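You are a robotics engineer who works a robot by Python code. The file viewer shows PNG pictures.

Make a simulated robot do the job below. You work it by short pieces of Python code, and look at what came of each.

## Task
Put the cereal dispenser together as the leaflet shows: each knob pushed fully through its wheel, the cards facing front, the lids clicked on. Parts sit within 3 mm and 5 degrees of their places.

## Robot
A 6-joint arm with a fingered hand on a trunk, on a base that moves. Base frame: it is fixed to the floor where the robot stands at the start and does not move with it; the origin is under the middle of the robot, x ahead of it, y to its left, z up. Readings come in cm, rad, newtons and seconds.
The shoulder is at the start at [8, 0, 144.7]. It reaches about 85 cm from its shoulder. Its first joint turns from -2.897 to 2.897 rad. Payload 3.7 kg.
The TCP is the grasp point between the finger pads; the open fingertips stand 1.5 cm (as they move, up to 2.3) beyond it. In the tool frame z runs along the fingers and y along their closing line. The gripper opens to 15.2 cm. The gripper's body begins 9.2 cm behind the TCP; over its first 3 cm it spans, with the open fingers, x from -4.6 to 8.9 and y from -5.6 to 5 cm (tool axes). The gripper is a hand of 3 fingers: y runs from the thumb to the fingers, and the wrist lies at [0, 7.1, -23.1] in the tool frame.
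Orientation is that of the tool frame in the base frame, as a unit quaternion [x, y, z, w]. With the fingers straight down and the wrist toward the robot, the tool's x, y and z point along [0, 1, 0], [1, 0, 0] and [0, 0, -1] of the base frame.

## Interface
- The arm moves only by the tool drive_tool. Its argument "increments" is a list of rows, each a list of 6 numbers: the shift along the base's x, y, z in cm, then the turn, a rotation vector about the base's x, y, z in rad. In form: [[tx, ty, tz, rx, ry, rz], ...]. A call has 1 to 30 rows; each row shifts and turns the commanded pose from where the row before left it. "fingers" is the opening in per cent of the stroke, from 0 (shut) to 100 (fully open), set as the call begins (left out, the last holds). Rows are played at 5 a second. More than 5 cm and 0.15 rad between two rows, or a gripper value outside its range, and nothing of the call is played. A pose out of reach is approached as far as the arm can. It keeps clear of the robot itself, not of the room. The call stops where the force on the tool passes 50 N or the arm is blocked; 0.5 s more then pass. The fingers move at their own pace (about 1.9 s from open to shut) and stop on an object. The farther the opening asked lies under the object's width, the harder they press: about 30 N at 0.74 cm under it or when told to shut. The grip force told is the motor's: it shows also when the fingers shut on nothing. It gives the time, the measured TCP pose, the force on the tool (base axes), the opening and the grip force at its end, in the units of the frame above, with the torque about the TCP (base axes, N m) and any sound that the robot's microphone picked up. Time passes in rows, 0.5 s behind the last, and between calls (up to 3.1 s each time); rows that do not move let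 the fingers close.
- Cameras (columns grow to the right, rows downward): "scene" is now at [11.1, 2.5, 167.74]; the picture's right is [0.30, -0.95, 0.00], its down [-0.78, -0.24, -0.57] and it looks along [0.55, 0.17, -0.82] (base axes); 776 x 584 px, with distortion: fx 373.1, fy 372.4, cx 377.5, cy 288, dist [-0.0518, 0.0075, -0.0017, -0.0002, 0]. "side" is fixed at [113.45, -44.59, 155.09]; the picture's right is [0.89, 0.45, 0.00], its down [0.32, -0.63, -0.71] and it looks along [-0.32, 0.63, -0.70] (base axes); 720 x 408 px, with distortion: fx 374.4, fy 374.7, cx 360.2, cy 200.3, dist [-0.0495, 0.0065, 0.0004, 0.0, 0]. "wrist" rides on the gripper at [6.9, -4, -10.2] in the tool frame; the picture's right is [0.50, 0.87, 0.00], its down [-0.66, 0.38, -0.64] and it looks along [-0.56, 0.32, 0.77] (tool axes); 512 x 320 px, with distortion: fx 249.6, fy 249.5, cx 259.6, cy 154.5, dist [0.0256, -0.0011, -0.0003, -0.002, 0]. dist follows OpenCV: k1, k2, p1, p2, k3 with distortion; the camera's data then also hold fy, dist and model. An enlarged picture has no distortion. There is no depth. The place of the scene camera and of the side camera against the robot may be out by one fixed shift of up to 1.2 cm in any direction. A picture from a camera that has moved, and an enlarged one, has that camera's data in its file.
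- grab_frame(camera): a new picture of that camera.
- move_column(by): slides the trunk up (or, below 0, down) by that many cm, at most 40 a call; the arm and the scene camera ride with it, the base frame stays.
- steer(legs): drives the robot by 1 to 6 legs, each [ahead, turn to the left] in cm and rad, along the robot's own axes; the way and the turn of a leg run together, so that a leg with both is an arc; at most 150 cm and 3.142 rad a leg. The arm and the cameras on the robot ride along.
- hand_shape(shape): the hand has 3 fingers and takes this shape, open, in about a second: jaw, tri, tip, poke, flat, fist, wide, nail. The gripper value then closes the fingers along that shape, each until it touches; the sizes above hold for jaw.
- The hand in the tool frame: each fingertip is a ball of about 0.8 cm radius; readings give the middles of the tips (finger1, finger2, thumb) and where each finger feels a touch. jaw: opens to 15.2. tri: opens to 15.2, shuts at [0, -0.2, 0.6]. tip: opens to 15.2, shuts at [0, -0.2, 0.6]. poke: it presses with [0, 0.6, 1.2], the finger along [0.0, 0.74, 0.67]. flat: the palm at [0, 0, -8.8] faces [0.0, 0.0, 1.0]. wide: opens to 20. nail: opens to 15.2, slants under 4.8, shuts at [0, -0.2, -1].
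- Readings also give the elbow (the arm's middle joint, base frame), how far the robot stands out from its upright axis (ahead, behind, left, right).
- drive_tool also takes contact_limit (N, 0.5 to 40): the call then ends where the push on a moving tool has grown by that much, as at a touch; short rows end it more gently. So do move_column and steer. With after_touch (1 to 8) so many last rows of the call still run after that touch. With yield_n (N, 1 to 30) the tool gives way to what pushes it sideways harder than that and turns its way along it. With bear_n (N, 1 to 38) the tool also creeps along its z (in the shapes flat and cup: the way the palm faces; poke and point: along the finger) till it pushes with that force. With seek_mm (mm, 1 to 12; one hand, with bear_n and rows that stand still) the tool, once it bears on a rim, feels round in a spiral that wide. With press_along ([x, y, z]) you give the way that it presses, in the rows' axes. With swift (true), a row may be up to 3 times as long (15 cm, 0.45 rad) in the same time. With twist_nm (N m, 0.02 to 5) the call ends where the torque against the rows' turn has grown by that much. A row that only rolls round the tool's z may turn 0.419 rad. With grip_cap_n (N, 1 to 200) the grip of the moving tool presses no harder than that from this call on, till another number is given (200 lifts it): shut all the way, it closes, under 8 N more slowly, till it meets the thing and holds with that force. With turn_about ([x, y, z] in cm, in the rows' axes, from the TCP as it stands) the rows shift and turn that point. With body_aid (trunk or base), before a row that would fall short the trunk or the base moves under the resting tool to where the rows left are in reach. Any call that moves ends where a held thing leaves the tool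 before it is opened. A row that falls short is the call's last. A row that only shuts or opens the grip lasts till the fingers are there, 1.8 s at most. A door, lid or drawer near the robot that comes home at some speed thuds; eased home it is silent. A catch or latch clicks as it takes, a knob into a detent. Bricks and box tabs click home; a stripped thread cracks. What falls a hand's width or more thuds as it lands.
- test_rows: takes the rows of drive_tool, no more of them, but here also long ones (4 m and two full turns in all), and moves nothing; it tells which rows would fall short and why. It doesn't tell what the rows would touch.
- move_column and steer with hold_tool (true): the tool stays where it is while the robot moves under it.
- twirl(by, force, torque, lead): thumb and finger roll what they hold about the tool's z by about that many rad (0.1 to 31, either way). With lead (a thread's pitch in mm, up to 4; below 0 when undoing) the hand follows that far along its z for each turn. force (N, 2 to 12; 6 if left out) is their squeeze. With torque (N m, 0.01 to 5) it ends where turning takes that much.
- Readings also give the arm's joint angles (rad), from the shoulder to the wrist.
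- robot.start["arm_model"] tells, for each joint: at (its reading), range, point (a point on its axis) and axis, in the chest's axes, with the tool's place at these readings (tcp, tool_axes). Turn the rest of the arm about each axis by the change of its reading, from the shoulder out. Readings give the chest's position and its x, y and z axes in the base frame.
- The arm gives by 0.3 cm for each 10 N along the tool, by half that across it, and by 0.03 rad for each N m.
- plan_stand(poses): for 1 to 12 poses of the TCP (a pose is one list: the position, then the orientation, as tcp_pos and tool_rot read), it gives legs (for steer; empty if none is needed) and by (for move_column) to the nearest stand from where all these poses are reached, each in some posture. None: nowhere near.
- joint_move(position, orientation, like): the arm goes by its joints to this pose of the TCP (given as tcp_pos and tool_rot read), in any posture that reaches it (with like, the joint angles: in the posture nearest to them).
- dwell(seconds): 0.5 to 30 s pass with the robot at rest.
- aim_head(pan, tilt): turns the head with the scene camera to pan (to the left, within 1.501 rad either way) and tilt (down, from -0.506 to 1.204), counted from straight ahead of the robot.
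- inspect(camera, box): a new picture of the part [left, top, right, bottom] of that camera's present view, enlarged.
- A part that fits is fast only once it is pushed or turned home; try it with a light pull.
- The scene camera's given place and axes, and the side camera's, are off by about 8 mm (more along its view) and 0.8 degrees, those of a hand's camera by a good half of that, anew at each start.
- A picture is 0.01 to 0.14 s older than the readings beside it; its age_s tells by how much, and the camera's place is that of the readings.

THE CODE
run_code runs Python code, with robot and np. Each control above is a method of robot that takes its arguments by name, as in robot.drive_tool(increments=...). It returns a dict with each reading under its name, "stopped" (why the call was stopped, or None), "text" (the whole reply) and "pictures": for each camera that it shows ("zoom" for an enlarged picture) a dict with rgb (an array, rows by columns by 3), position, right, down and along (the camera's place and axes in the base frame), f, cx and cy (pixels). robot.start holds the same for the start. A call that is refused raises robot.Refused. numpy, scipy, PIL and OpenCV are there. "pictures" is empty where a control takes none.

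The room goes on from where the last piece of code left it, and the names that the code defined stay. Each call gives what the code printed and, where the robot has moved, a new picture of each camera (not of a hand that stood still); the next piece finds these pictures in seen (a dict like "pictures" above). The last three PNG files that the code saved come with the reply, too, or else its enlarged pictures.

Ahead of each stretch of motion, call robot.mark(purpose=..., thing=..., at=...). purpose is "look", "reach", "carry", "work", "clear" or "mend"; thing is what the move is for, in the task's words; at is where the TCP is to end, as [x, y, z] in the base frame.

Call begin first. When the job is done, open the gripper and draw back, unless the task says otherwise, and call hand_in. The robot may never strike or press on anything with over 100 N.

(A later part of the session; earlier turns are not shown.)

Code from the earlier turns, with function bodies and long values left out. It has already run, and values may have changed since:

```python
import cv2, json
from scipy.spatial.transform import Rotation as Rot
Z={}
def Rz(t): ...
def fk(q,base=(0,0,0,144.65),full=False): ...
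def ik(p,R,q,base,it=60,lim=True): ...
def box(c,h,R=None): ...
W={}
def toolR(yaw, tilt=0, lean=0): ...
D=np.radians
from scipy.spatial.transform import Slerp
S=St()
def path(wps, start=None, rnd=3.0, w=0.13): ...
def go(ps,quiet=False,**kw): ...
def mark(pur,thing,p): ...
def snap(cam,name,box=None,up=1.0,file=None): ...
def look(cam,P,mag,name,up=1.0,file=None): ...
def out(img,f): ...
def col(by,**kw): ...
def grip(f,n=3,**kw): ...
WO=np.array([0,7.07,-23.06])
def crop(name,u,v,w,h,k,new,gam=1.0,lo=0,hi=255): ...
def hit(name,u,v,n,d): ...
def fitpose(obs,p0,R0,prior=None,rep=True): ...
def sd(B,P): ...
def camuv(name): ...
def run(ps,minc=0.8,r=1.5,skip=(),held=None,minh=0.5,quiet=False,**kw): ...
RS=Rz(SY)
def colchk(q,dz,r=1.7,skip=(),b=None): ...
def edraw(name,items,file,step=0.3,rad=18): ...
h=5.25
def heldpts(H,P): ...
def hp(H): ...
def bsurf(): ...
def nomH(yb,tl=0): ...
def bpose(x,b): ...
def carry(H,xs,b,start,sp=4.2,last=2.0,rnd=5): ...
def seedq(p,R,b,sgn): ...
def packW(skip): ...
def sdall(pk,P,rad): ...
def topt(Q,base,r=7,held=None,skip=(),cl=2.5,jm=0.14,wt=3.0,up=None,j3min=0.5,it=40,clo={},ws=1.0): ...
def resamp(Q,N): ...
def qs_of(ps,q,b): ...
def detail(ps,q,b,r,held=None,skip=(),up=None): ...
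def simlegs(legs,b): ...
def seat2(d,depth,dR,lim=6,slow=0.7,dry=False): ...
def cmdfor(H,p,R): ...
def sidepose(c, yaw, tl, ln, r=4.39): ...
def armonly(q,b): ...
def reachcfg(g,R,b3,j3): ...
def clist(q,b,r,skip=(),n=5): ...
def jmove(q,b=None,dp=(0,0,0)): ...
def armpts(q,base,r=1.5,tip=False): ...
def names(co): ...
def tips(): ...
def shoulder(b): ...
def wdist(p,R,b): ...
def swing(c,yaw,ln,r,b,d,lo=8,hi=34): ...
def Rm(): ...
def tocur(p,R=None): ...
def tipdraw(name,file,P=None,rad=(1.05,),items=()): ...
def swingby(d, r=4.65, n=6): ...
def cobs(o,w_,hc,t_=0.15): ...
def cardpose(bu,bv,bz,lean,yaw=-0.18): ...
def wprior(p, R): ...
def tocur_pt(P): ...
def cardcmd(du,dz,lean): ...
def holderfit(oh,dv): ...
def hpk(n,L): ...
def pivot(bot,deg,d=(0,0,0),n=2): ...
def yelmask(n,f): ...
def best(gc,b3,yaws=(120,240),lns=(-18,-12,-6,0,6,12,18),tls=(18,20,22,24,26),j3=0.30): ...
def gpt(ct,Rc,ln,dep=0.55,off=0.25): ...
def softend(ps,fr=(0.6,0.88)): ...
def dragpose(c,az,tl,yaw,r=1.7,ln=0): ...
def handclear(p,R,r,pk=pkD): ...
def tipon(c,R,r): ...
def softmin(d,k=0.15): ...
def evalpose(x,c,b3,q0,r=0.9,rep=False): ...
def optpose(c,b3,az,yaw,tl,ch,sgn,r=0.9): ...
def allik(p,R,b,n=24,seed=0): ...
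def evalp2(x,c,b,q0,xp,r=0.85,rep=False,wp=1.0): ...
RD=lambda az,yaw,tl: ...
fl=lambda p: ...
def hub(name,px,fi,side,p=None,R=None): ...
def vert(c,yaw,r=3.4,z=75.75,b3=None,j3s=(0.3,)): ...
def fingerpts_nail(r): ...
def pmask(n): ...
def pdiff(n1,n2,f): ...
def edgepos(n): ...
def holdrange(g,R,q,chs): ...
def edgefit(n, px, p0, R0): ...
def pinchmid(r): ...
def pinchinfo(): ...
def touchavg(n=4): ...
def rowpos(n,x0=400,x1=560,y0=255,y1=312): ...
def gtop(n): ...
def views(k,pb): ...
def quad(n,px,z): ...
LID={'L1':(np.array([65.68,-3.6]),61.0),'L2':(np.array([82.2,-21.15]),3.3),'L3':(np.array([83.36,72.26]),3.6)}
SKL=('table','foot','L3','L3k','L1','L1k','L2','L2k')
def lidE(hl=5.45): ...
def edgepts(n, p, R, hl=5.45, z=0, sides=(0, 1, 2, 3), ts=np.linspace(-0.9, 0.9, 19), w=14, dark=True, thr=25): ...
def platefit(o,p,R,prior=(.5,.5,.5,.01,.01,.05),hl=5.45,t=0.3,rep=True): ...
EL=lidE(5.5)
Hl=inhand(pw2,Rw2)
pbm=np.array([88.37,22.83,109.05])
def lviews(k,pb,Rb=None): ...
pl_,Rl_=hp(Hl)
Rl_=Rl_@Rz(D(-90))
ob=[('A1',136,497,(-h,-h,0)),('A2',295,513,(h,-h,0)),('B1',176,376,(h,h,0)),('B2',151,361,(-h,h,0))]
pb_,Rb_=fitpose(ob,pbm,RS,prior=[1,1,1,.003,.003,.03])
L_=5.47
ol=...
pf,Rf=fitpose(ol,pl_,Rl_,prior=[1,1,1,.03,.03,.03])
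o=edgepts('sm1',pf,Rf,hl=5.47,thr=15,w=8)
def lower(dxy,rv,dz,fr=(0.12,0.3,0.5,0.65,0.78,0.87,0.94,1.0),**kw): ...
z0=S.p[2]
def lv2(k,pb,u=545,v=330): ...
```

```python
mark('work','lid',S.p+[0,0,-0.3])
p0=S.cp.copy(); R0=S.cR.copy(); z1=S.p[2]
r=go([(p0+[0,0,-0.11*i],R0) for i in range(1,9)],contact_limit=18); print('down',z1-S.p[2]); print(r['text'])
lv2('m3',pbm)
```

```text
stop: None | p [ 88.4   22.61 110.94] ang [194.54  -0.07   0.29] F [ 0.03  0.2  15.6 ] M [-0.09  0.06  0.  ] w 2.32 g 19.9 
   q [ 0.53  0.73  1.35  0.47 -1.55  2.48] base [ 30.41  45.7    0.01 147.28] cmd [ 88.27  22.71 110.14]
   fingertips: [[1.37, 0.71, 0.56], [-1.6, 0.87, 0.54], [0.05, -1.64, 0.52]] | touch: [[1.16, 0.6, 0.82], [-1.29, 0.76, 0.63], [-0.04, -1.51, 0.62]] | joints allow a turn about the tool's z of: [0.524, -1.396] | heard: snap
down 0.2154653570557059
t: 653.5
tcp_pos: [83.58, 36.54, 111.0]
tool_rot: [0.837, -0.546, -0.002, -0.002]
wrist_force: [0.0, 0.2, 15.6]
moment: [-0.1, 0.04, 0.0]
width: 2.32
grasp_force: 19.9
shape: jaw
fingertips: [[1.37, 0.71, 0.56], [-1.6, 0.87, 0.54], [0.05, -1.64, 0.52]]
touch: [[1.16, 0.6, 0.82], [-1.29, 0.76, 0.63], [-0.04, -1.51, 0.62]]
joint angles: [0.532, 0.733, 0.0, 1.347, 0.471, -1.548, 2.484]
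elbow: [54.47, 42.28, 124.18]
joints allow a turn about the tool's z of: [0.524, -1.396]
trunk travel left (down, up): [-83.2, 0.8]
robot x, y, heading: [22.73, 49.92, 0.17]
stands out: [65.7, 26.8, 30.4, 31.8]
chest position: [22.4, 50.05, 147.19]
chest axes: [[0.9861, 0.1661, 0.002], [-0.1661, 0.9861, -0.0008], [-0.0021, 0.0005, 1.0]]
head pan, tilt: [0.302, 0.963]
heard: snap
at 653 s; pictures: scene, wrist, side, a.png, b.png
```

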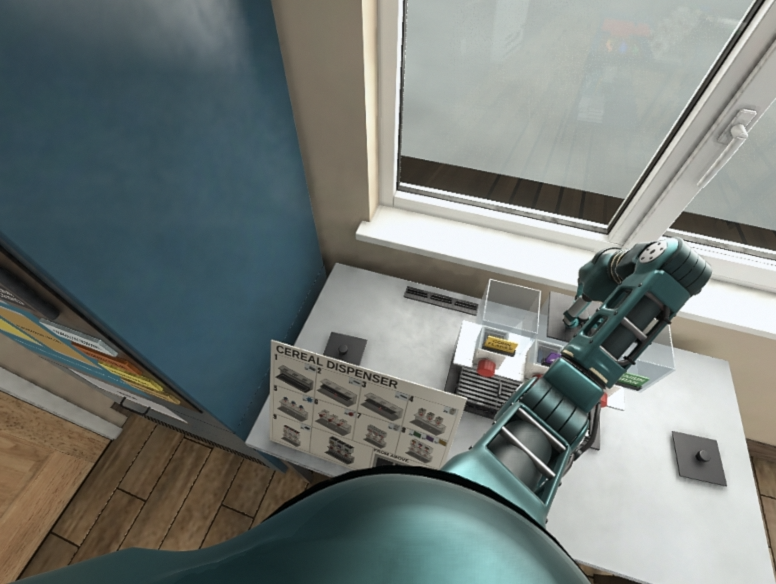

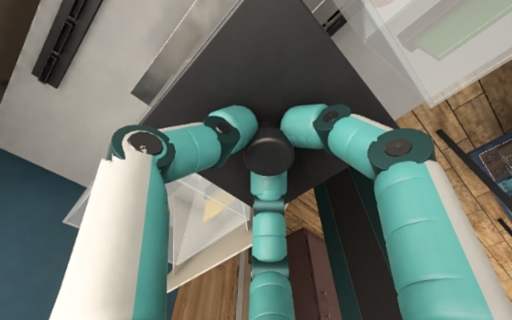

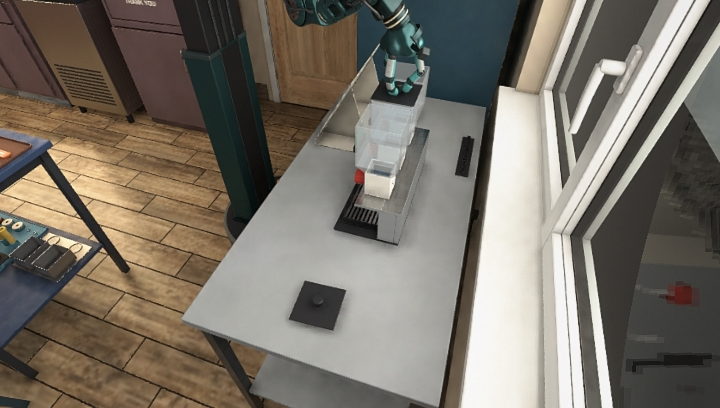

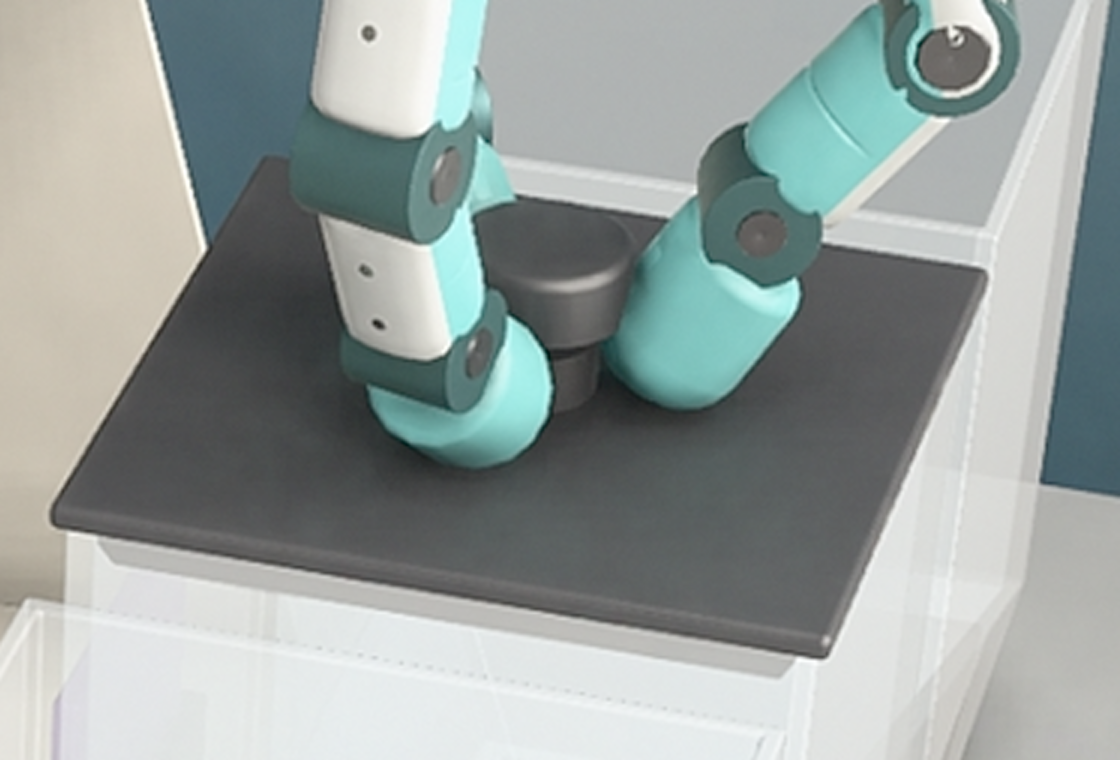

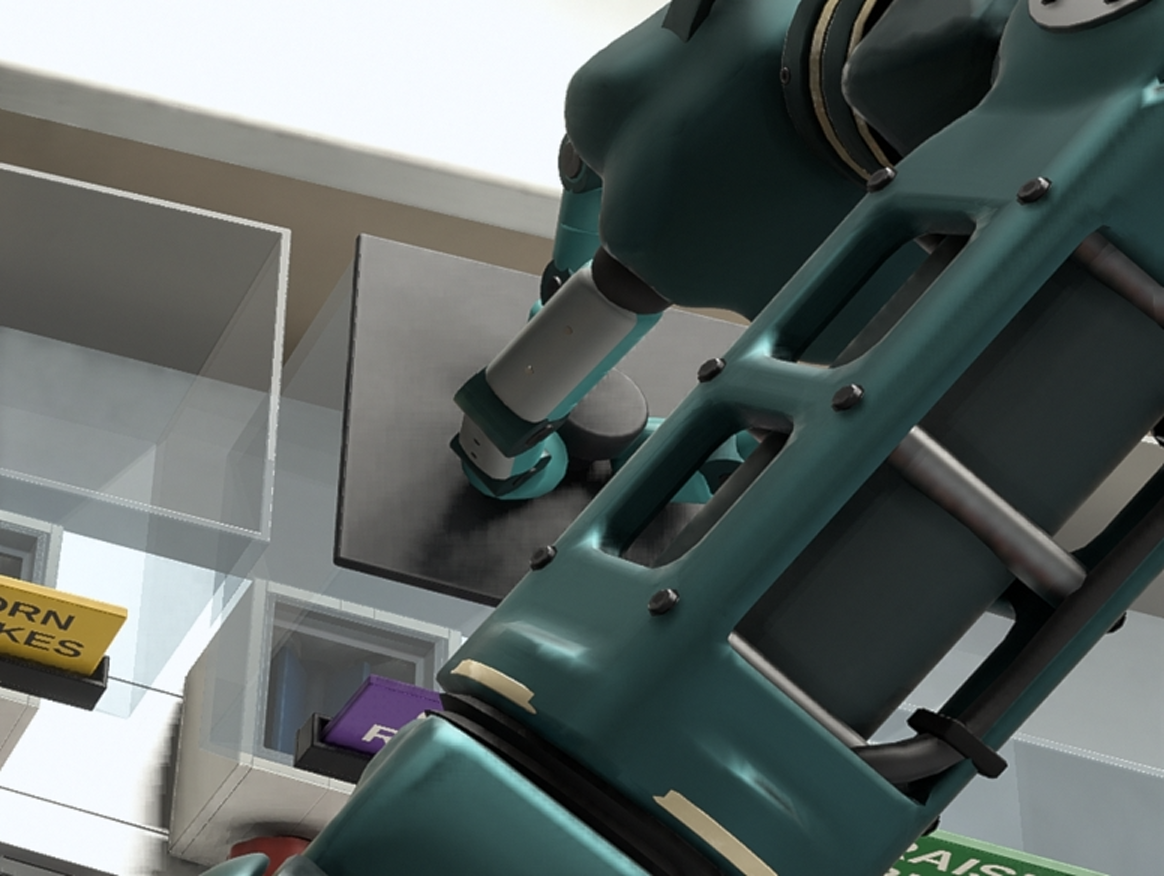

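```python
p0=S.cp.copy(); R0=S.cR.copy()
r=go([(np.r_[p0[:2],z],R0) for z in (110.5,110.8,111.0,111.12,111.22,111.22,111.22)]); 
lv2('m4',pbm)
def shift(n1,n2,box):
    x0,y0,x1,y1=box; a=Z[n1]['rgb'][y0:y1,x0:x1].astype(np.float32).mean(2); b=Z[n2]['rgb'][y0:y1,x0:x1].astype(np.float32).mean(2)
    M=np.eye(2,3,dtype=np.float32); cc,M=cv2.findTransformECC(a,b,M,cv2.MOTION_TRANSLATION,(3,100,1e-5),None,5); return np.round(M[:,2],1)
print('lid',shift('sm3','sm4',(640,430,720,480)),'bin',shift('sm3','sm4',(285,480,380,580)),'holder',shift('cm3','cm4',(285,700,380,790)))
```

```text
stop: None | p [ 88.22  22.61 111.13] ang [194.56  -0.42   0.32] F [ 0.48 -1.4  -3.3 ] M [-0.1  -0.03 -0.01] w 2.27 g 19.8 
   q [ 0.53  0.73  1.36  0.47 -1.56  2.49] base [ 30.41  45.7    0.01 147.28] cmd [ 88.27  22.71 111.22]
   mean force: [0.23, -0.3, -3.17] | fingertips: [[1.37, 0.71, 0.56], [-1.6, 0.87, 0.54], [0.05, -1.64, 0.52]] | touch: [[1.11, 0.63, 0.67], [-1.34, 0.84, 0.57], [-0.02, -1.37, 0.54]] | joints allow a turn about the tool's z of: [0.524, -1.396]
lid [0.4 0.3] bin [-0.2 -1.3] holder [-1.2  3.1]
at 655 s; pictures: scene, wrist, side, a.png, b.png
```

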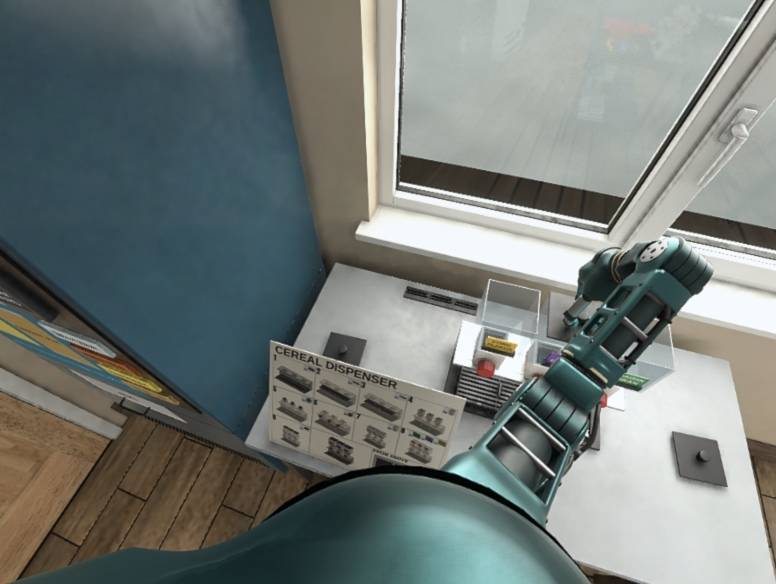

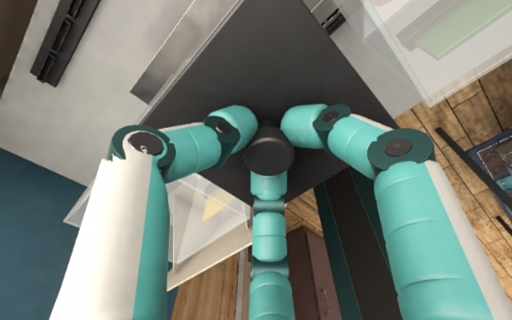

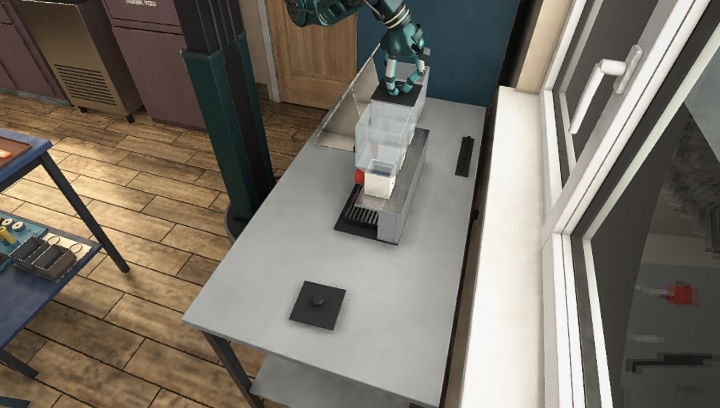

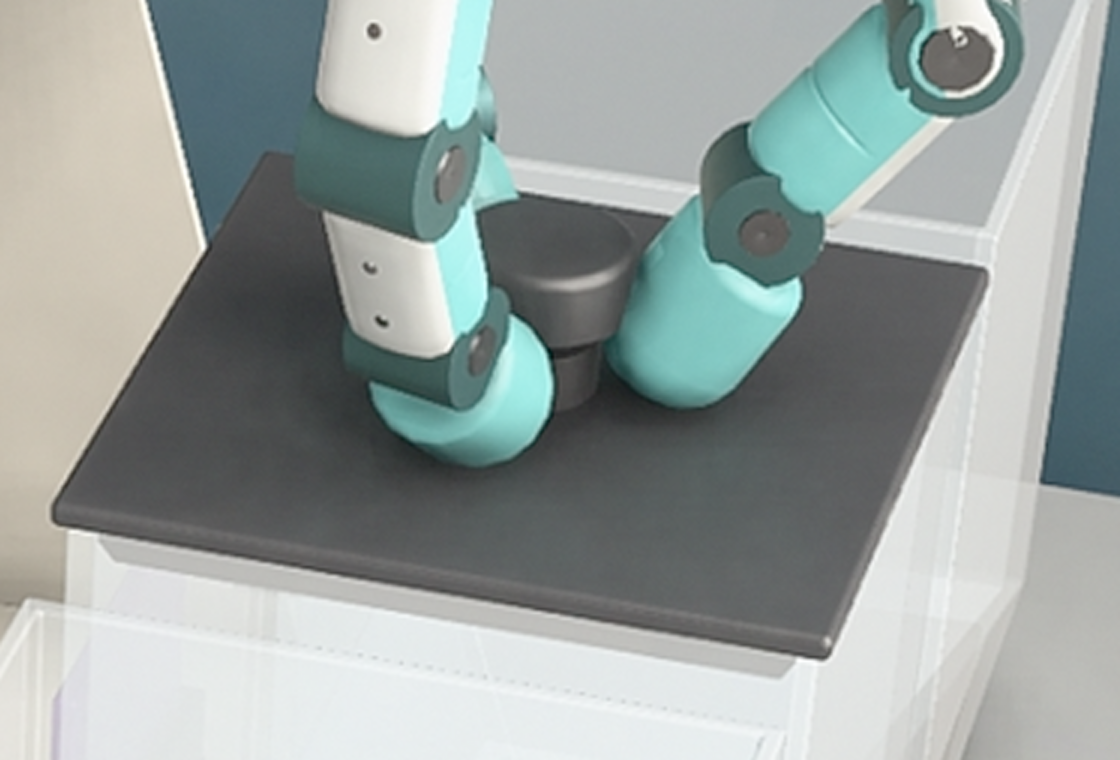

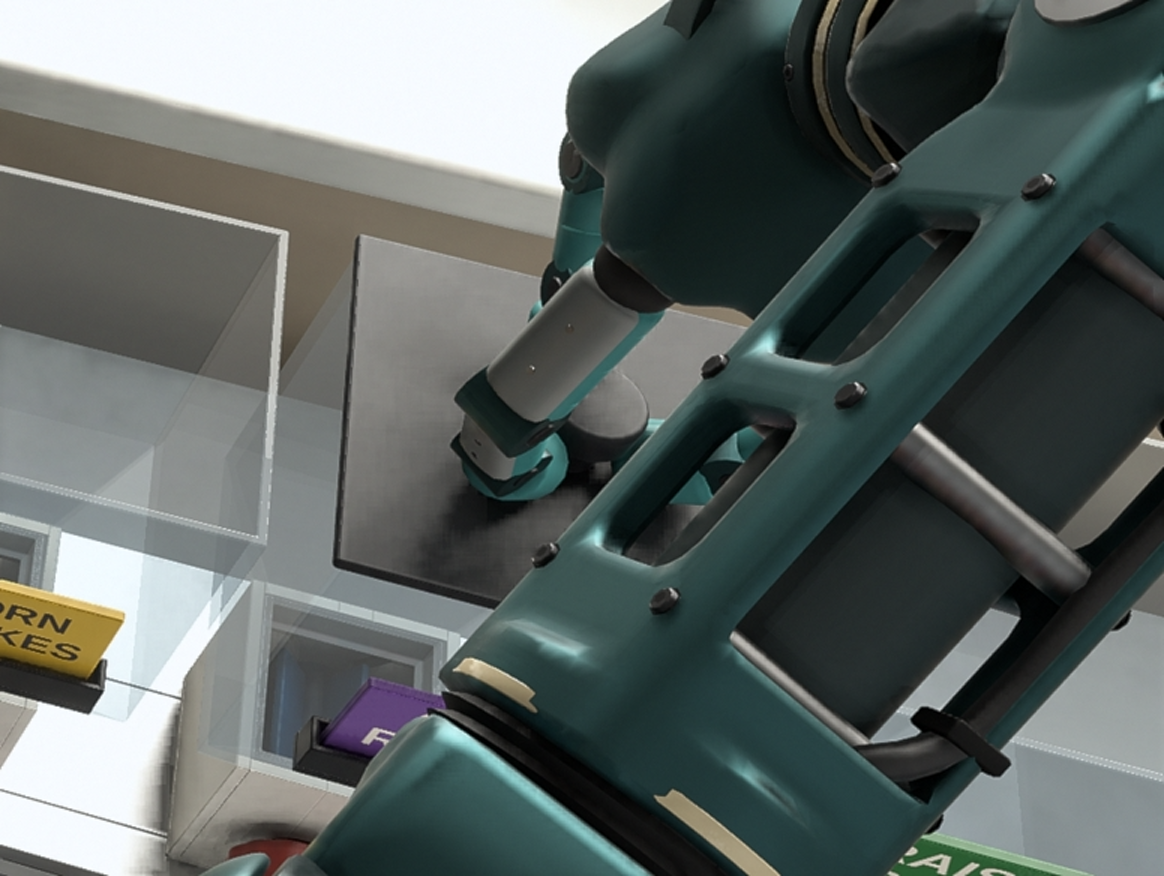

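```python
W['LM']=box((88.33,22.85,109.3),(5.5,5.5,0.22)); W['LMk']=box((88.33,22.85,110.7),(1.3,1.3,1.2))
c3=LID['L3'][0]; YG=199+3.6+90; RG=toolR(D(YG),0,0); gG=np.r_[c3,76.72]
qG,bG=[x for x in reachcfg(gG,RG,S.base[:3],0.29) if x[0][5]>0][0]; print(qG,bG[3],clist(qG,bG,3.0,skip=SKL,n=3))
b=S.base; pH,RH=fk(qG,b); w_=pH+RH@WO; dirn=(w_-shoulder(b))/np.linalg.norm(w_-shoulder(b))
pN=pH-1.5*dirn+[0,0,0.8]; qN,ok=ik(pN,RH,qG+[0,-.15,.3,0,0,0],b,60); print(pH,pN,qN,ok)
pU=np.r_[S.cp[:2],114.6]
sl=Slerp([0,1],Rot.from_matrix([S.cR,RH]))
wps=[(pU,S.cR,1.8),(np.array([87.5,40,114.5]),sl(0.22).as_matrix(),4.2),(np.array([84.5,60,105]),sl(0.65).as_matrix(),4.2),(pN,RH,4.0)]
ps=softend(path(wps,start=(np.r_[S.cp[:2],111.05],S.cR),rnd=5))
detail(ps,S.q,b,3.0)
```

```text
[-0.39  0.89  0.3   0.74 -1.28  1.32] 131.57437913133893 [('leaf', 1.9), ('gus2', 7.9), ('leafback', 9.3)]
[83.36 72.26 92.42] [82.18 71.77 94.01] [-0.39  0.71  0.75  0.7  -1.48  1.5 ] True
[ 88.3  22.7 111.9] yaw 195 tilt 0 m 0.43 j3 1.37  (0.16, 'LMk') 
[ 88.3  22.9 113.6] yaw 195 tilt 0 m 0.38 j3 1.40  (0.76, 'LMk') 
[ 88.2  25.  114.4] yaw 197 tilt 0 m 0.34 j3 1.47  (0.95, 'LMk') 
[ 88.   28.6 114.6] yaw 202 tilt 0 m 0.29 j3 1.54  (1.48, 'LMk') 
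[ 87.8  32.6 114.5] yaw 207 tilt 0 m 0.25 j3 1.61  (3.6, 'LM') 
[ 87.6  36.6 114.5] yaw 212 tilt 0 m 0.23 j3 1.66  (3.8, 'BL') 
[ 87.3  40.5 113.8] yaw 217 tilt 0 m 0.22 j3 1.69  (3.17, 'BL') 
[ 86.9  44.  112.6] yaw 225 tilt 0 m 0.21 j3 1.69  (1.99, 'BL') 
[ 86.4  47.4 111. ] yaw 232 tilt 0 m 0.23 j3 1.68  (2.91, 'BL') 
[ 85.9  50.8 109.4] yaw 239 tilt 0 m 0.24 j3 1.65  (5.41, 'BL') 
[ 85.4  54.2 107.8] yaw 246 tilt 0 m 0.26 j3 1.61  (8.43, 'BL') 
[ 84.9  57.5 106.1] yaw 253 tilt 0 m 0.28 j3 1.55  (10.99, 'leaf') 
[ 84.4  60.6 104.1] yaw 260 tilt 0 m 0.31 j3 1.47  (9.69, 'leaf') 
[ 83.9  63.2 102. ] yaw 268 tilt 0 m 0.34 j3 1.37  (8.68, 'leaf') 
[83.4 65.6 99.8] yaw 275 tilt 0 m 0.38 j3 1.24  (7.85, 'leaf') 
[82.9 68.1 97.5] yaw 282 tilt 0 m 0.42 j3 1.09  (7.15, 'leaf') 
[82.4 70.5 95.2] yaw 289 tilt 0 m 0.48 j3 0.88  (7.11, 'leaf') 
[82.3 71.3 94.5] yaw 291 tilt 0 m 0.51 j3 0.81  (7.24, 'leaf') 
[82.2 71.6 94.1] yaw 292 tilt 0 m 0.52 j3 0.77  (7.31, 'leaf') 
[82.2 71.8 94. ] yaw 293 tilt 0 m 0.53 j3 0.75  (7.35, 'leaf')
at 655 s; pictures: none, as the robot has not moved
```

```python
mark('clear','lid',(88.3,22.7,115.2))
p0=S.cp.copy()
r=go([(np.r_[p0[:2],111.1],S.cR),(np.r_[p0[:2],111.07],S.cR)],fingers=28,grip_cap_n=200)
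mark('reach','lid',gG)
pU=np.r_[S.cp[:2],115.3]
wps=[(pU,S.cR,1.8),(np.array([87.3,43,114.8]),sl(0.26).as_matrix(),4.2),(np.array([84.5,60,105]),sl(0.65).as_matrix(),4.2),(pN,RH,4.0)]
ps=softend(path(wps,rnd=3.5))
r=run(ps,minc=0.1,r=3.0)
r=jmove(qG)
print(colchk(S.q,76.72-S.p[2],3.0,SKL))
pl=np.r_[c3,75.0]; Rl=Rz(D(3.6))
snap('wrist','lw3',None,2.0); edraw('lw3',[(EL,pl,Rl,(0,255,0))],'a.png',rad=12)
look('side',(88.3,22.8,107),4,'chkM',up=1.5,file='b.png')
```

```text
stop: None | p [ 88.27  22.7  111.11] ang [194.58  -0.38   0.52] F [ 0.18 -0.13  1.  ] M [ 0.01 -0.02  0.04] w 3.45 g 0.1 
   q [ 0.53  0.73  1.36  0.47 -1.56  2.49] base [ 30.41  45.7    0.01 147.28] cmd [ 88.27  22.71 111.07]
   fingertips: [[1.76, 1.1, 0.59], [-2.07, 1.13, 0.49], [0.02, -2.3, 0.48]] | joints allow a turn about the tool's z of: [0.524, -1.396]
 rows 20 bad [] margin 0.20 jump 0.21 clear (0.16, 'LMk', 0)  q [-0.39  0.71  0.75  0.7  -1.48  1.5 ]
stop: None | p [82.12 71.78 94.02] ang [292.52  -0.05  -0.25] F [ 0.59 -0.1   1.1 ] M [ 0.01 -0.01 -0.03] w 4.5 g 0.0 
   q [-0.39  0.71  0.75  0.7  -1.48  1.5 ] base [ 30.41  45.7    0.01 147.27] cmd [82.18 71.77 94.01]
   fingertips: [[2.48, 1.54, 0.55], [-2.49, 1.52, 0.63], [0.02, -2.94, 0.47]] | joints allow a turn about the tool's z of: [1.222, -0.349]
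stop: None | p [83.36 72.31 92.58] ang [292.39  -0.21   0.23] F [-0.46 -0.33 -0.2 ] M [0. 0. 0.] w 4.5 g 0.0 
   q [-0.39  0.87  0.35  0.73 -1.3   1.34] base [ 30.41  45.7    0.01 147.23] cmd [83.36 72.26 92.42]
   fingertips: [[2.48, 1.54, 0.55], [-2.49, 1.52, 0.63], [0.02, -2.94, 0.47]]
(1.39, 'leaf', np.float64(-15.9))
at 662 s; pictures: scene, wrist, side, a.png, b.png
```

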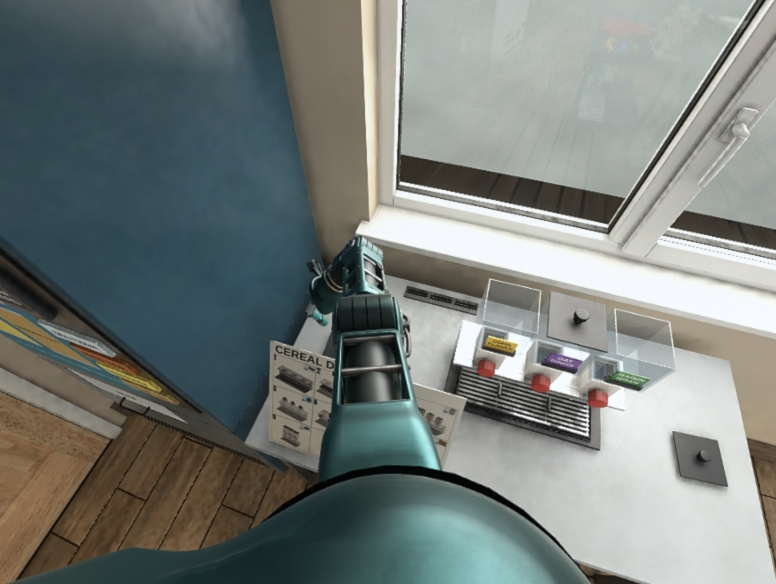

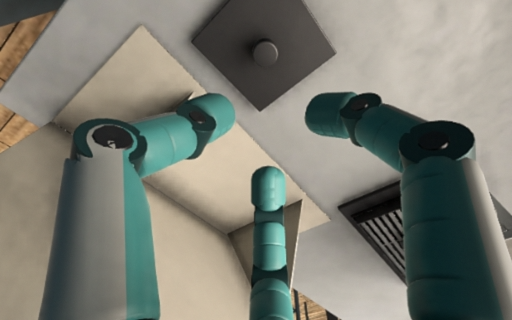

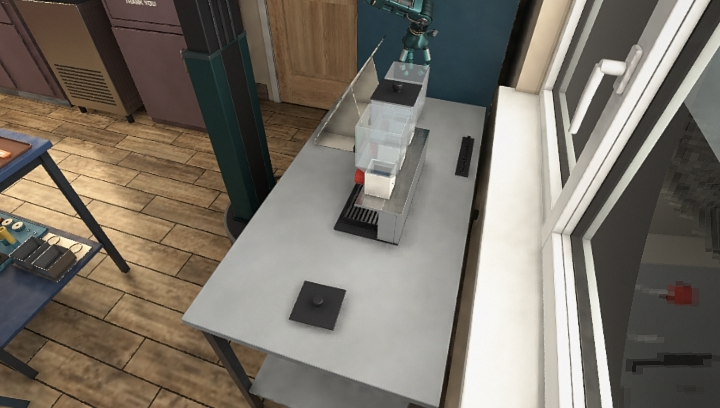

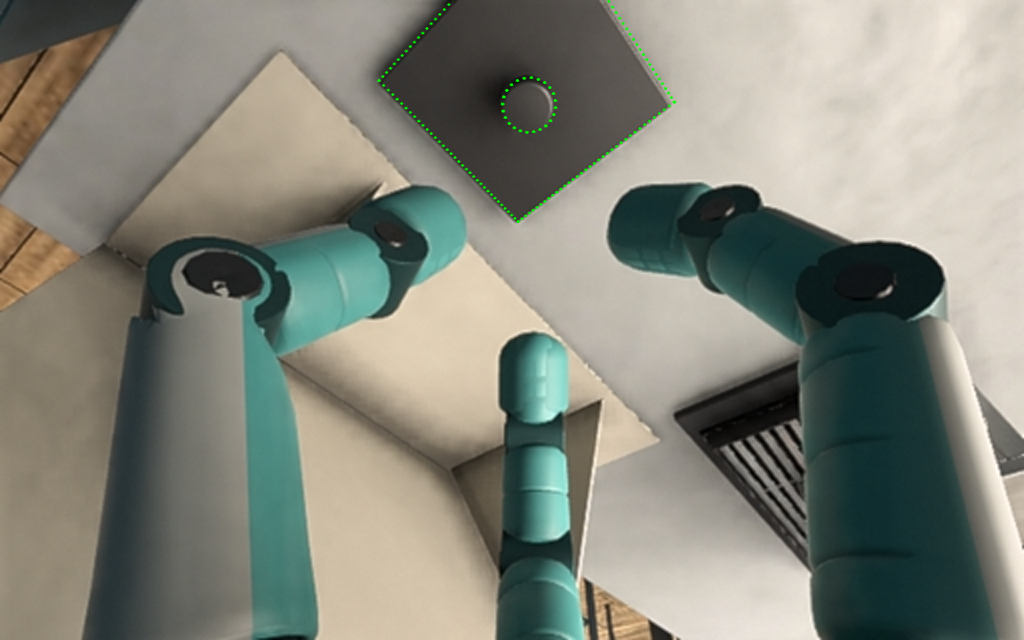

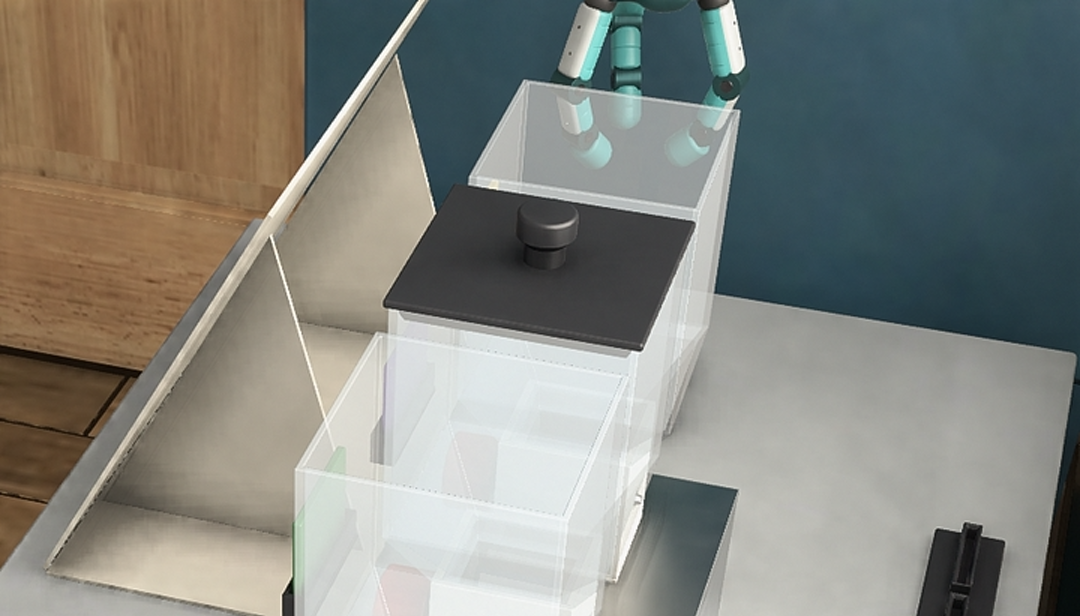

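```python
o=edgepts('lw3',pl,Rl,hl=5.47); pw,Rw=platefit(o,pl,Rl,prior=(.5,.5,.03,.003,.003,.05),hl=5.47,t=0.4)
look('side',(68,58,101),4,'lf0',up=1.5)
r=col(79.9-S.p[2])
snap('wrist','lw4',None,2.0); o=edgepts('lw4',pw,Rw,hl=5.47); pw,Rw=platefit(o,pw,Rw,prior=(.5,.5,.3,.003,.003,.05),hl=5.47,t=0.4); edraw('lw4',[(EL,pw,Rw,(0,255,0))],'a.png',rad=12)
look('side',(68,58,101),4,'lf1',up=1.5,file='b.png')
print(clist(S.q,tuple(S.base[:3])+(S.base[3]-3.2,),3.0,skip=SKL,n=2))
```

```text
plate [83.19 72.31 75.26] rpy [-0.64 -0.68  3.37] n 56 [8, 19, 19, 10] rms 0.024
stop: None | p [83.36 72.21 79.83] ang [292.37  -0.26   0.23] F [-0.35  0.36  0.2 ] M [-0.01 -0.01  0.01] w 4.5 g 0.1 
   q [-0.39  0.87  0.35  0.73 -1.31  1.34] base [ 30.41  45.7    0.01 134.45] cmd [83.36 72.26 79.74]
   fingertips: [[2.48, 1.54, 0.55], [-2.49, 1.52, 0.63], [0.02, -2.94, 0.47]]
plate [83.26 72.53 75.4 ] rpy [-0.76 -2.75  4.08] n 37 [6, 11, 8, 12] rms 0.016
[('leaf', 1.2), ('gus2', 7.9)]
at 664 s; pictures: scene, wrist, side, a.png, b.png
```

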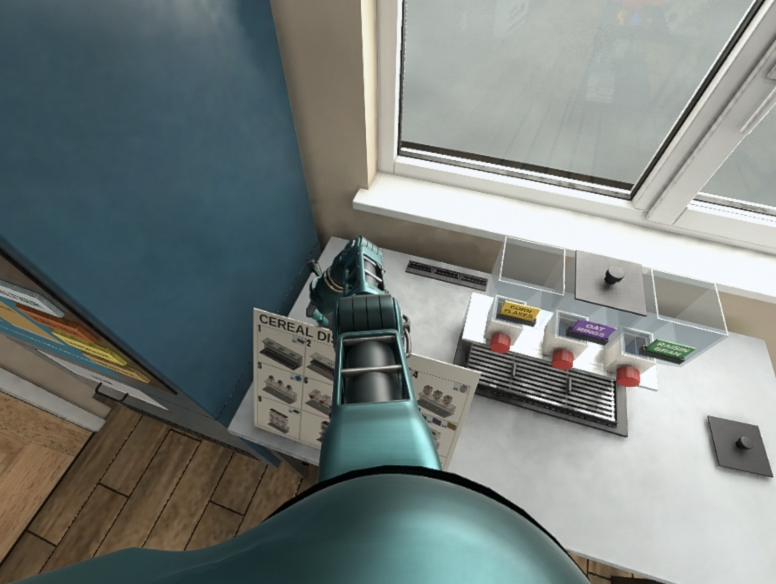

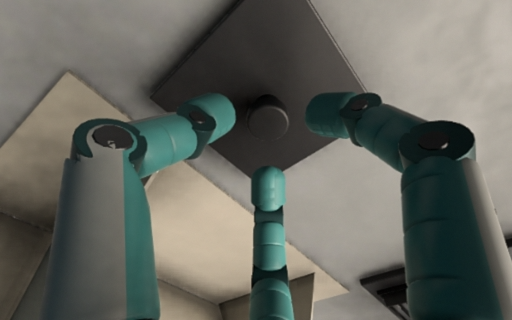

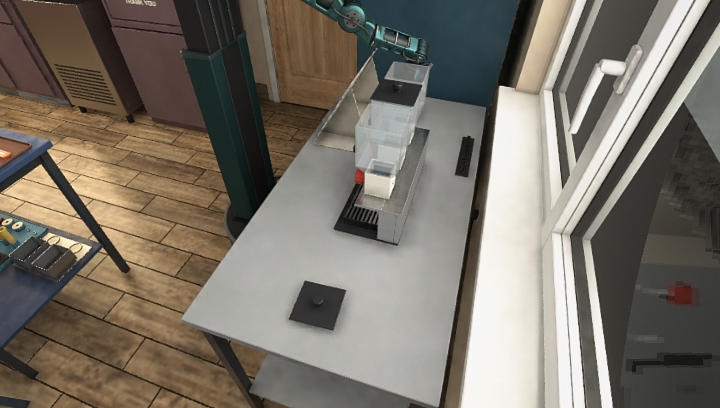

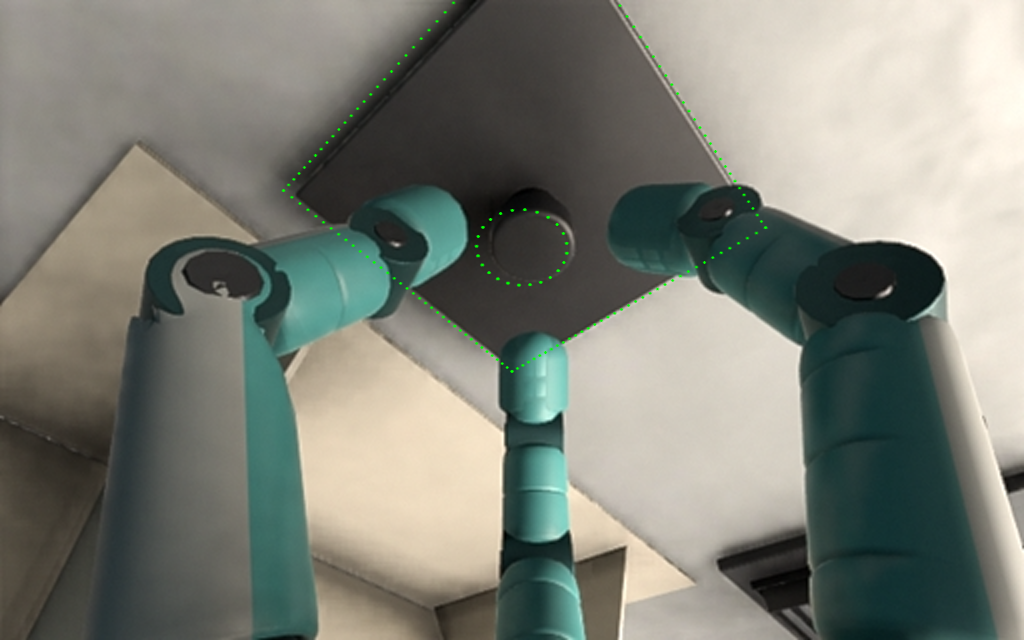

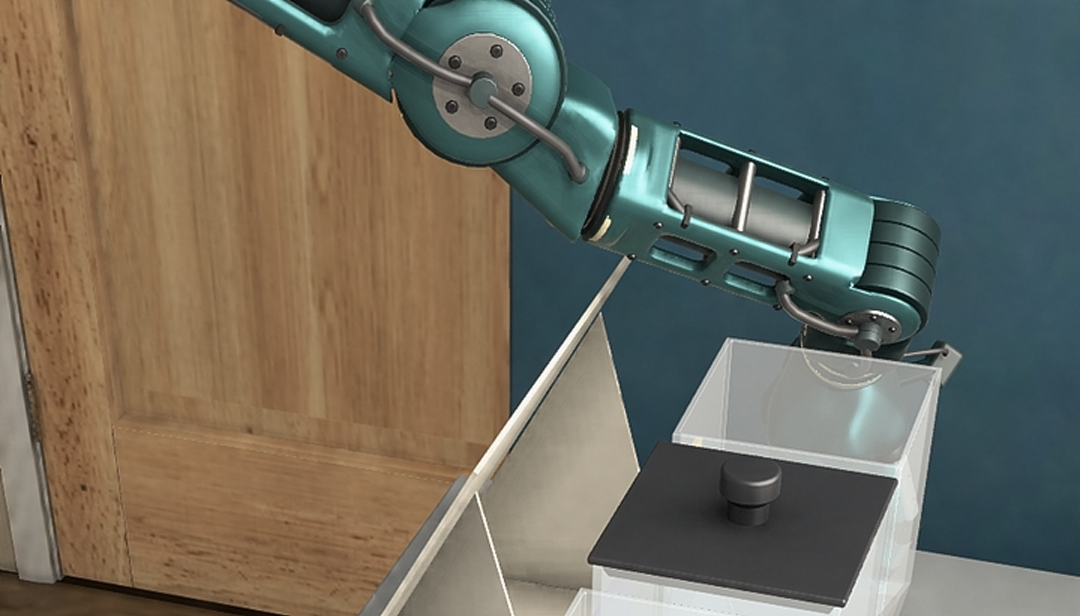

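```python
p_,R_,P,A=fk(S.q,S.base,True); print(P); n_=A[2]; print(n_)
sgn=np.sign(n_@(camuv('lf1')['position']-P[2]))
for off in (0,2,3,3.5):
    for px in ((577,239),(497,167),(634,258),(706,283),(776,305)):
        X=hit('lf1',*px,n_,n_@P[2]+sgn*off); ax=(P[4]-P[3])/np.linalg.norm(P[4]-P[3]); d=X-P[3]
        print(off,px,X,'rad %.1f'%np.linalg.norm(d-ax*(d@ax)),'gap after descent %.1f'%sd(W['leaf'],(X-[0,0,3.2])[None])[0])
print(hit('lw4',534,243,[0,0,1],77.4),S.p)
```

```text
[[ 38.4   45.76 144.28]
 [ 38.4   45.76 134.46]
 [ 64.57  56.61 115.09]
 [ 70.73  59.16 108.92]
 [ 86.16  65.56 102.81]
 [ 84.42  69.74  97.48]]
[ 0.38 -0.92 -0.  ]
0 (577, 239) [ 69.94  58.83 105.2 ] rad 3.8 gap after descent 1.4
0 (497, 167) [ 65.72  57.08 109.29] rad 1.5 gap after descent 7.0
0 (634, 258) [ 73.01  60.11 104.02] rad 3.8 gap after descent 2.5
0 (706, 283) [ 76.96  61.75 102.46] rad 3.8 gap after descent 6.5
0 (776, 305) [ 80.88  63.37 101.04] rad 3.6 gap after descent 10.7
2 (577, 239) [ 70.5   56.9  106.01] rad 3.7 gap after descent 2.2
2 (497, 167) [ 66.35  55.18 110.04] rad 2.2 gap after descent 7.3
2 (634, 258) [ 73.52  58.15 104.86] rad 3.7 gap after descent 3.3
2 (706, 283) [ 77.41  59.77 103.31] rad 3.7 gap after descent 6.9
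2 (776, 305) [ 81.27  61.37 101.92] rad 3.6 gap after descent 10.9
3 (577, 239) [ 70.78  55.94 106.42] rad 4.1 gap after descent 2.7
3 (497, 167) [ 66.66  54.23 110.42] rad 3.0 gap after descent 7.5
3 (634, 258) [ 73.78  57.18 105.27] rad 4.1 gap after descent 3.7
3 (706, 283) [ 77.64  58.78 103.74] rad 4.1 gap after descent 7.1
3 (776, 305) [ 81.46  60.37 102.36] rad 4.0 gap after descent 11.0
3.5 (577, 239) [ 70.92  55.45 106.62] rad 4.4 gap after descent 2.9
3.5 (497, 167) [ 66.82  53.75 110.6 ] rad 3.5 gap after descent 7.5
3.5 (634, 258) [ 73.91  56.69 105.48] rad 4.3 gap after descent 3.9
3.5 (706, 283) [ 77.75  58.28 103.96] rad 4.3 gap after descent 7.2
3.5 (776, 305) [ 81.56  59.86 102.58] rad 4.3 gap after descent 11.1
[83.45 72.34 77.4 ] [83.36 72.21 79.83]
at 664 s; pictures: none, as the robot has not moved
```

```python
r=col(-3.05,contact_limit=4)
if r['stopped'] is None or S.p[2]<76.95:
    r=grip(0,n=3,grip_cap_n=20)
print(tips())
snap('wrist','lw5',None,2.0); edraw('lw5',[(EL,np.r_[S.p[:2],75.0],Rz(D(3.6)),(0,255,0))],'a.png',rad=12)
look('side',(68,58,101),4,'lf2',up=1.5,file='b.png'); print(shift('lf0','lf2',(400,420,560,600)))
```

```text
stop: None | p [83.36 72.15 76.76] ang [292.35  -0.27   0.16] F [-0.29 -0.56  1.4 ] M [0.03 0.01 0.  ] w 4.29 g 0.0 
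   q [-0.39  0.87  0.35  0.73 -1.31  1.34] base [ 30.41  45.7    0.01 131.41] cmd [83.36 72.26 76.69]
   fingertips: [[2.48, 1.54, 0.55], [-2.49, 1.52, 0.63], [-0.09, -3.01, 0.53]] | touch: [-, -, [0.1, -3.24, 1.62]]
stop: None | p [83.38 72.2  76.77] ang [292.33  -0.37   0.06] F [-0.54 -0.82  3.9 ] M [-0.06  0.05 -0.04] w 2.17 g 14.0 
   q [-0.39  0.88  0.32  0.73 -1.29  1.33] base [ 30.41  45.7    0.01 131.4 ] cmd [83.36 72.26 76.69]
   mean force: [-0.77, -0.9, 3.38] | fingertips: [[1.55, 0.88, 0.68], [-1.84, 1.0, 0.73], [0.0, -2.0, 0.59]] | touch: [[1.11, 0.65, 0.57], [-1.44, 1.06, 1.17], [-0.16, -1.29, 0.36]] | joints allow a turn about the tool's z of: [1.222, 0.0]
[[85.15 71.98 76.07]
 [82.06 70.58 76.04]
 [82.62 74.05 76.18]]
[-0.1  0.1]
at 668 s; pictures: scene, wrist, side, a.png, b.png
```

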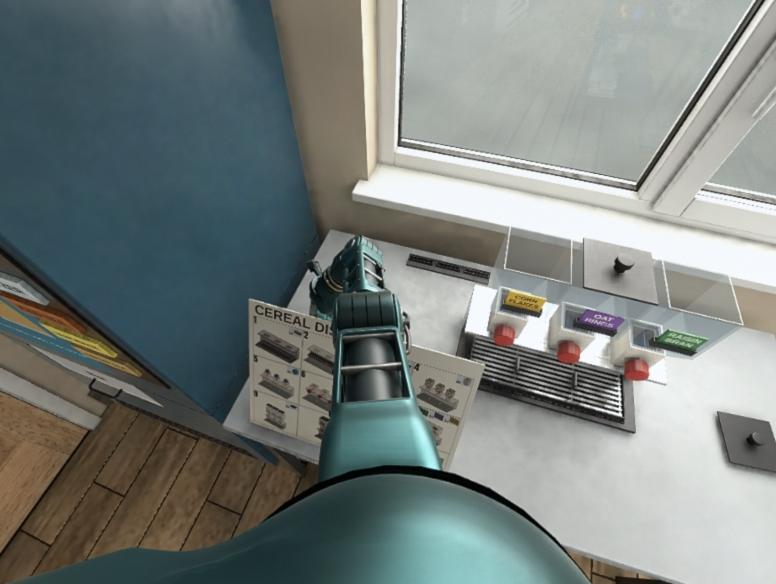

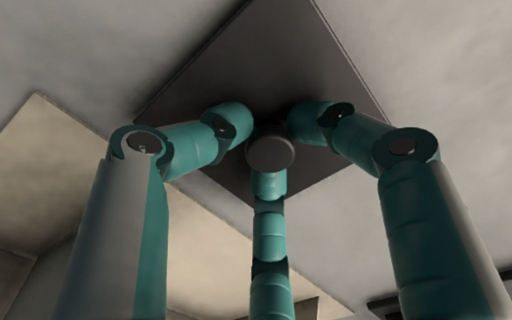

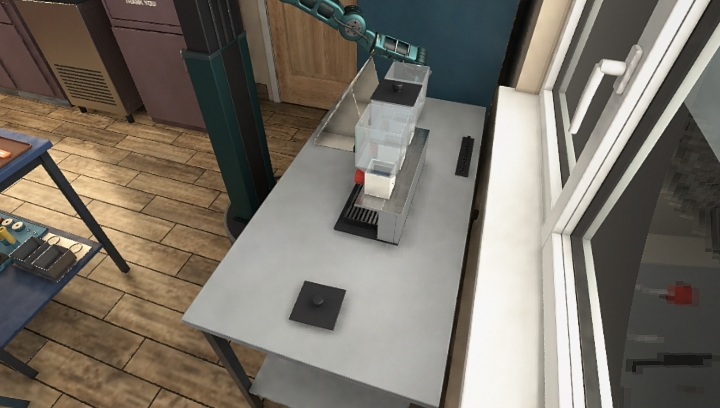

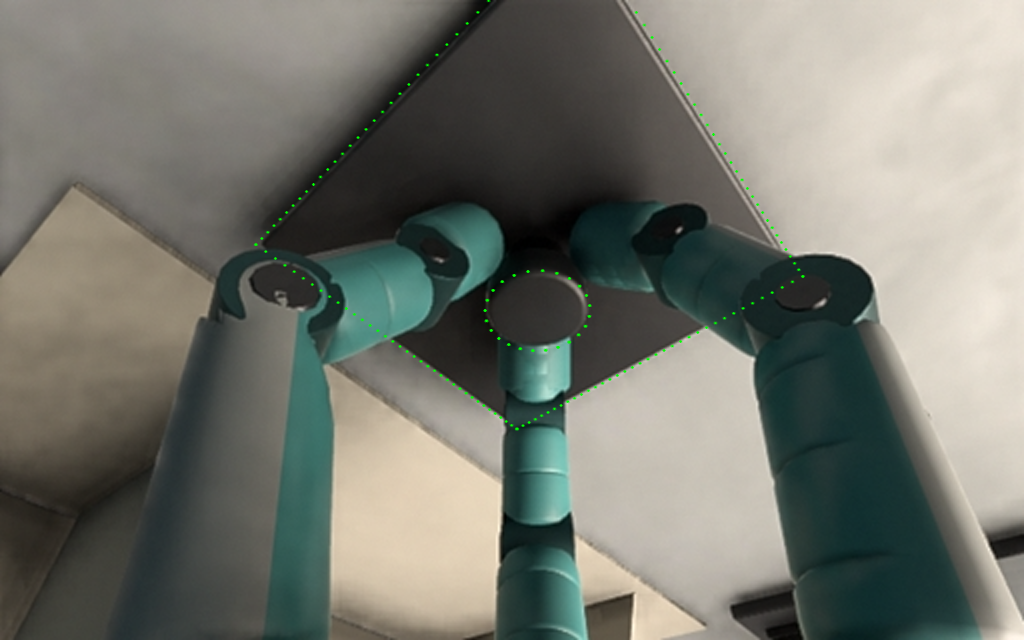

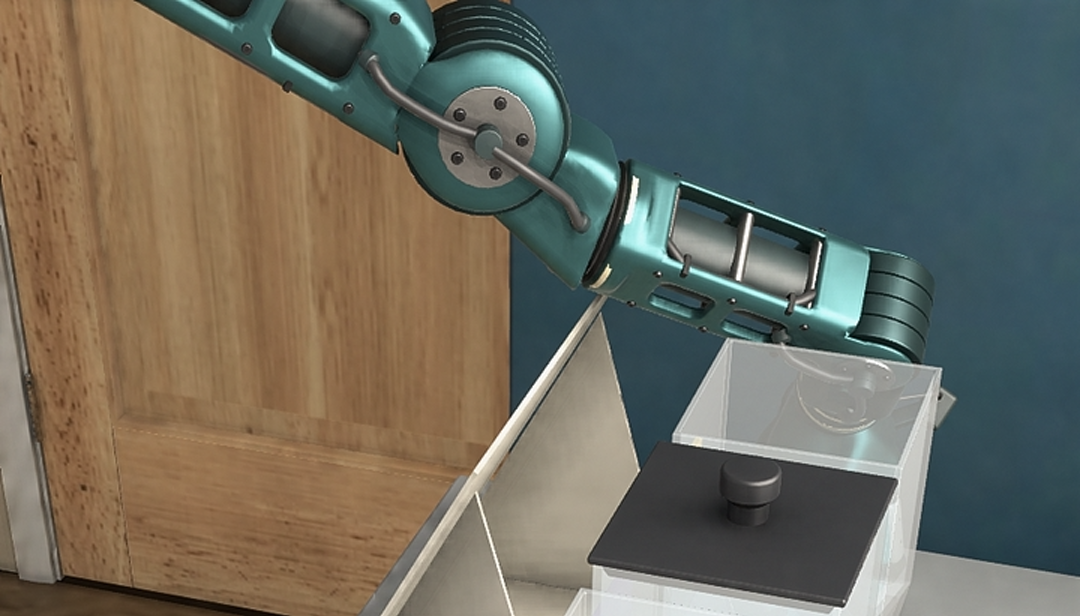

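```python
r=grip(0,n=4,grip_cap_n=22)
print(tips())
snap('wrist','lw6',None,2.0); edraw('lw6',[(EL,np.r_[S.p[:2],75.0],Rz(D(3.6)),(0,255,0))],'a.png',rad=12)
```

```text
stop: None | p [83.37 72.25 76.71] ang [292.33  -0.36   0.19] F [0.75 0.89 1.6 ] M [ 0.    0.09 -0.03] w 1.96 g 21.9 
   q [-0.39  0.88  0.32  0.74 -1.29  1.33] base [ 30.41  45.7    0.01 131.39] cmd [83.36 72.26 76.69]
   mean force: [0.08, 0.43, 1.64] | fingertips: [[1.5, 0.77, 0.66], [-1.57, 0.88, 0.65], [-0.01, -1.74, 0.61]] | touch: [[1.13, 0.6, 0.49], [-1.23, 0.82, 0.74], [0.01, -1.39, 0.57]] | joints allow a turn about the tool's z of: [1.222, 0.0]
[[85.05 72.11 76.04]
 [82.25 70.84 76.06]
 [82.7  73.86 76.11]]
at 669 s; pictures: scene, wrist, side, a.png
```

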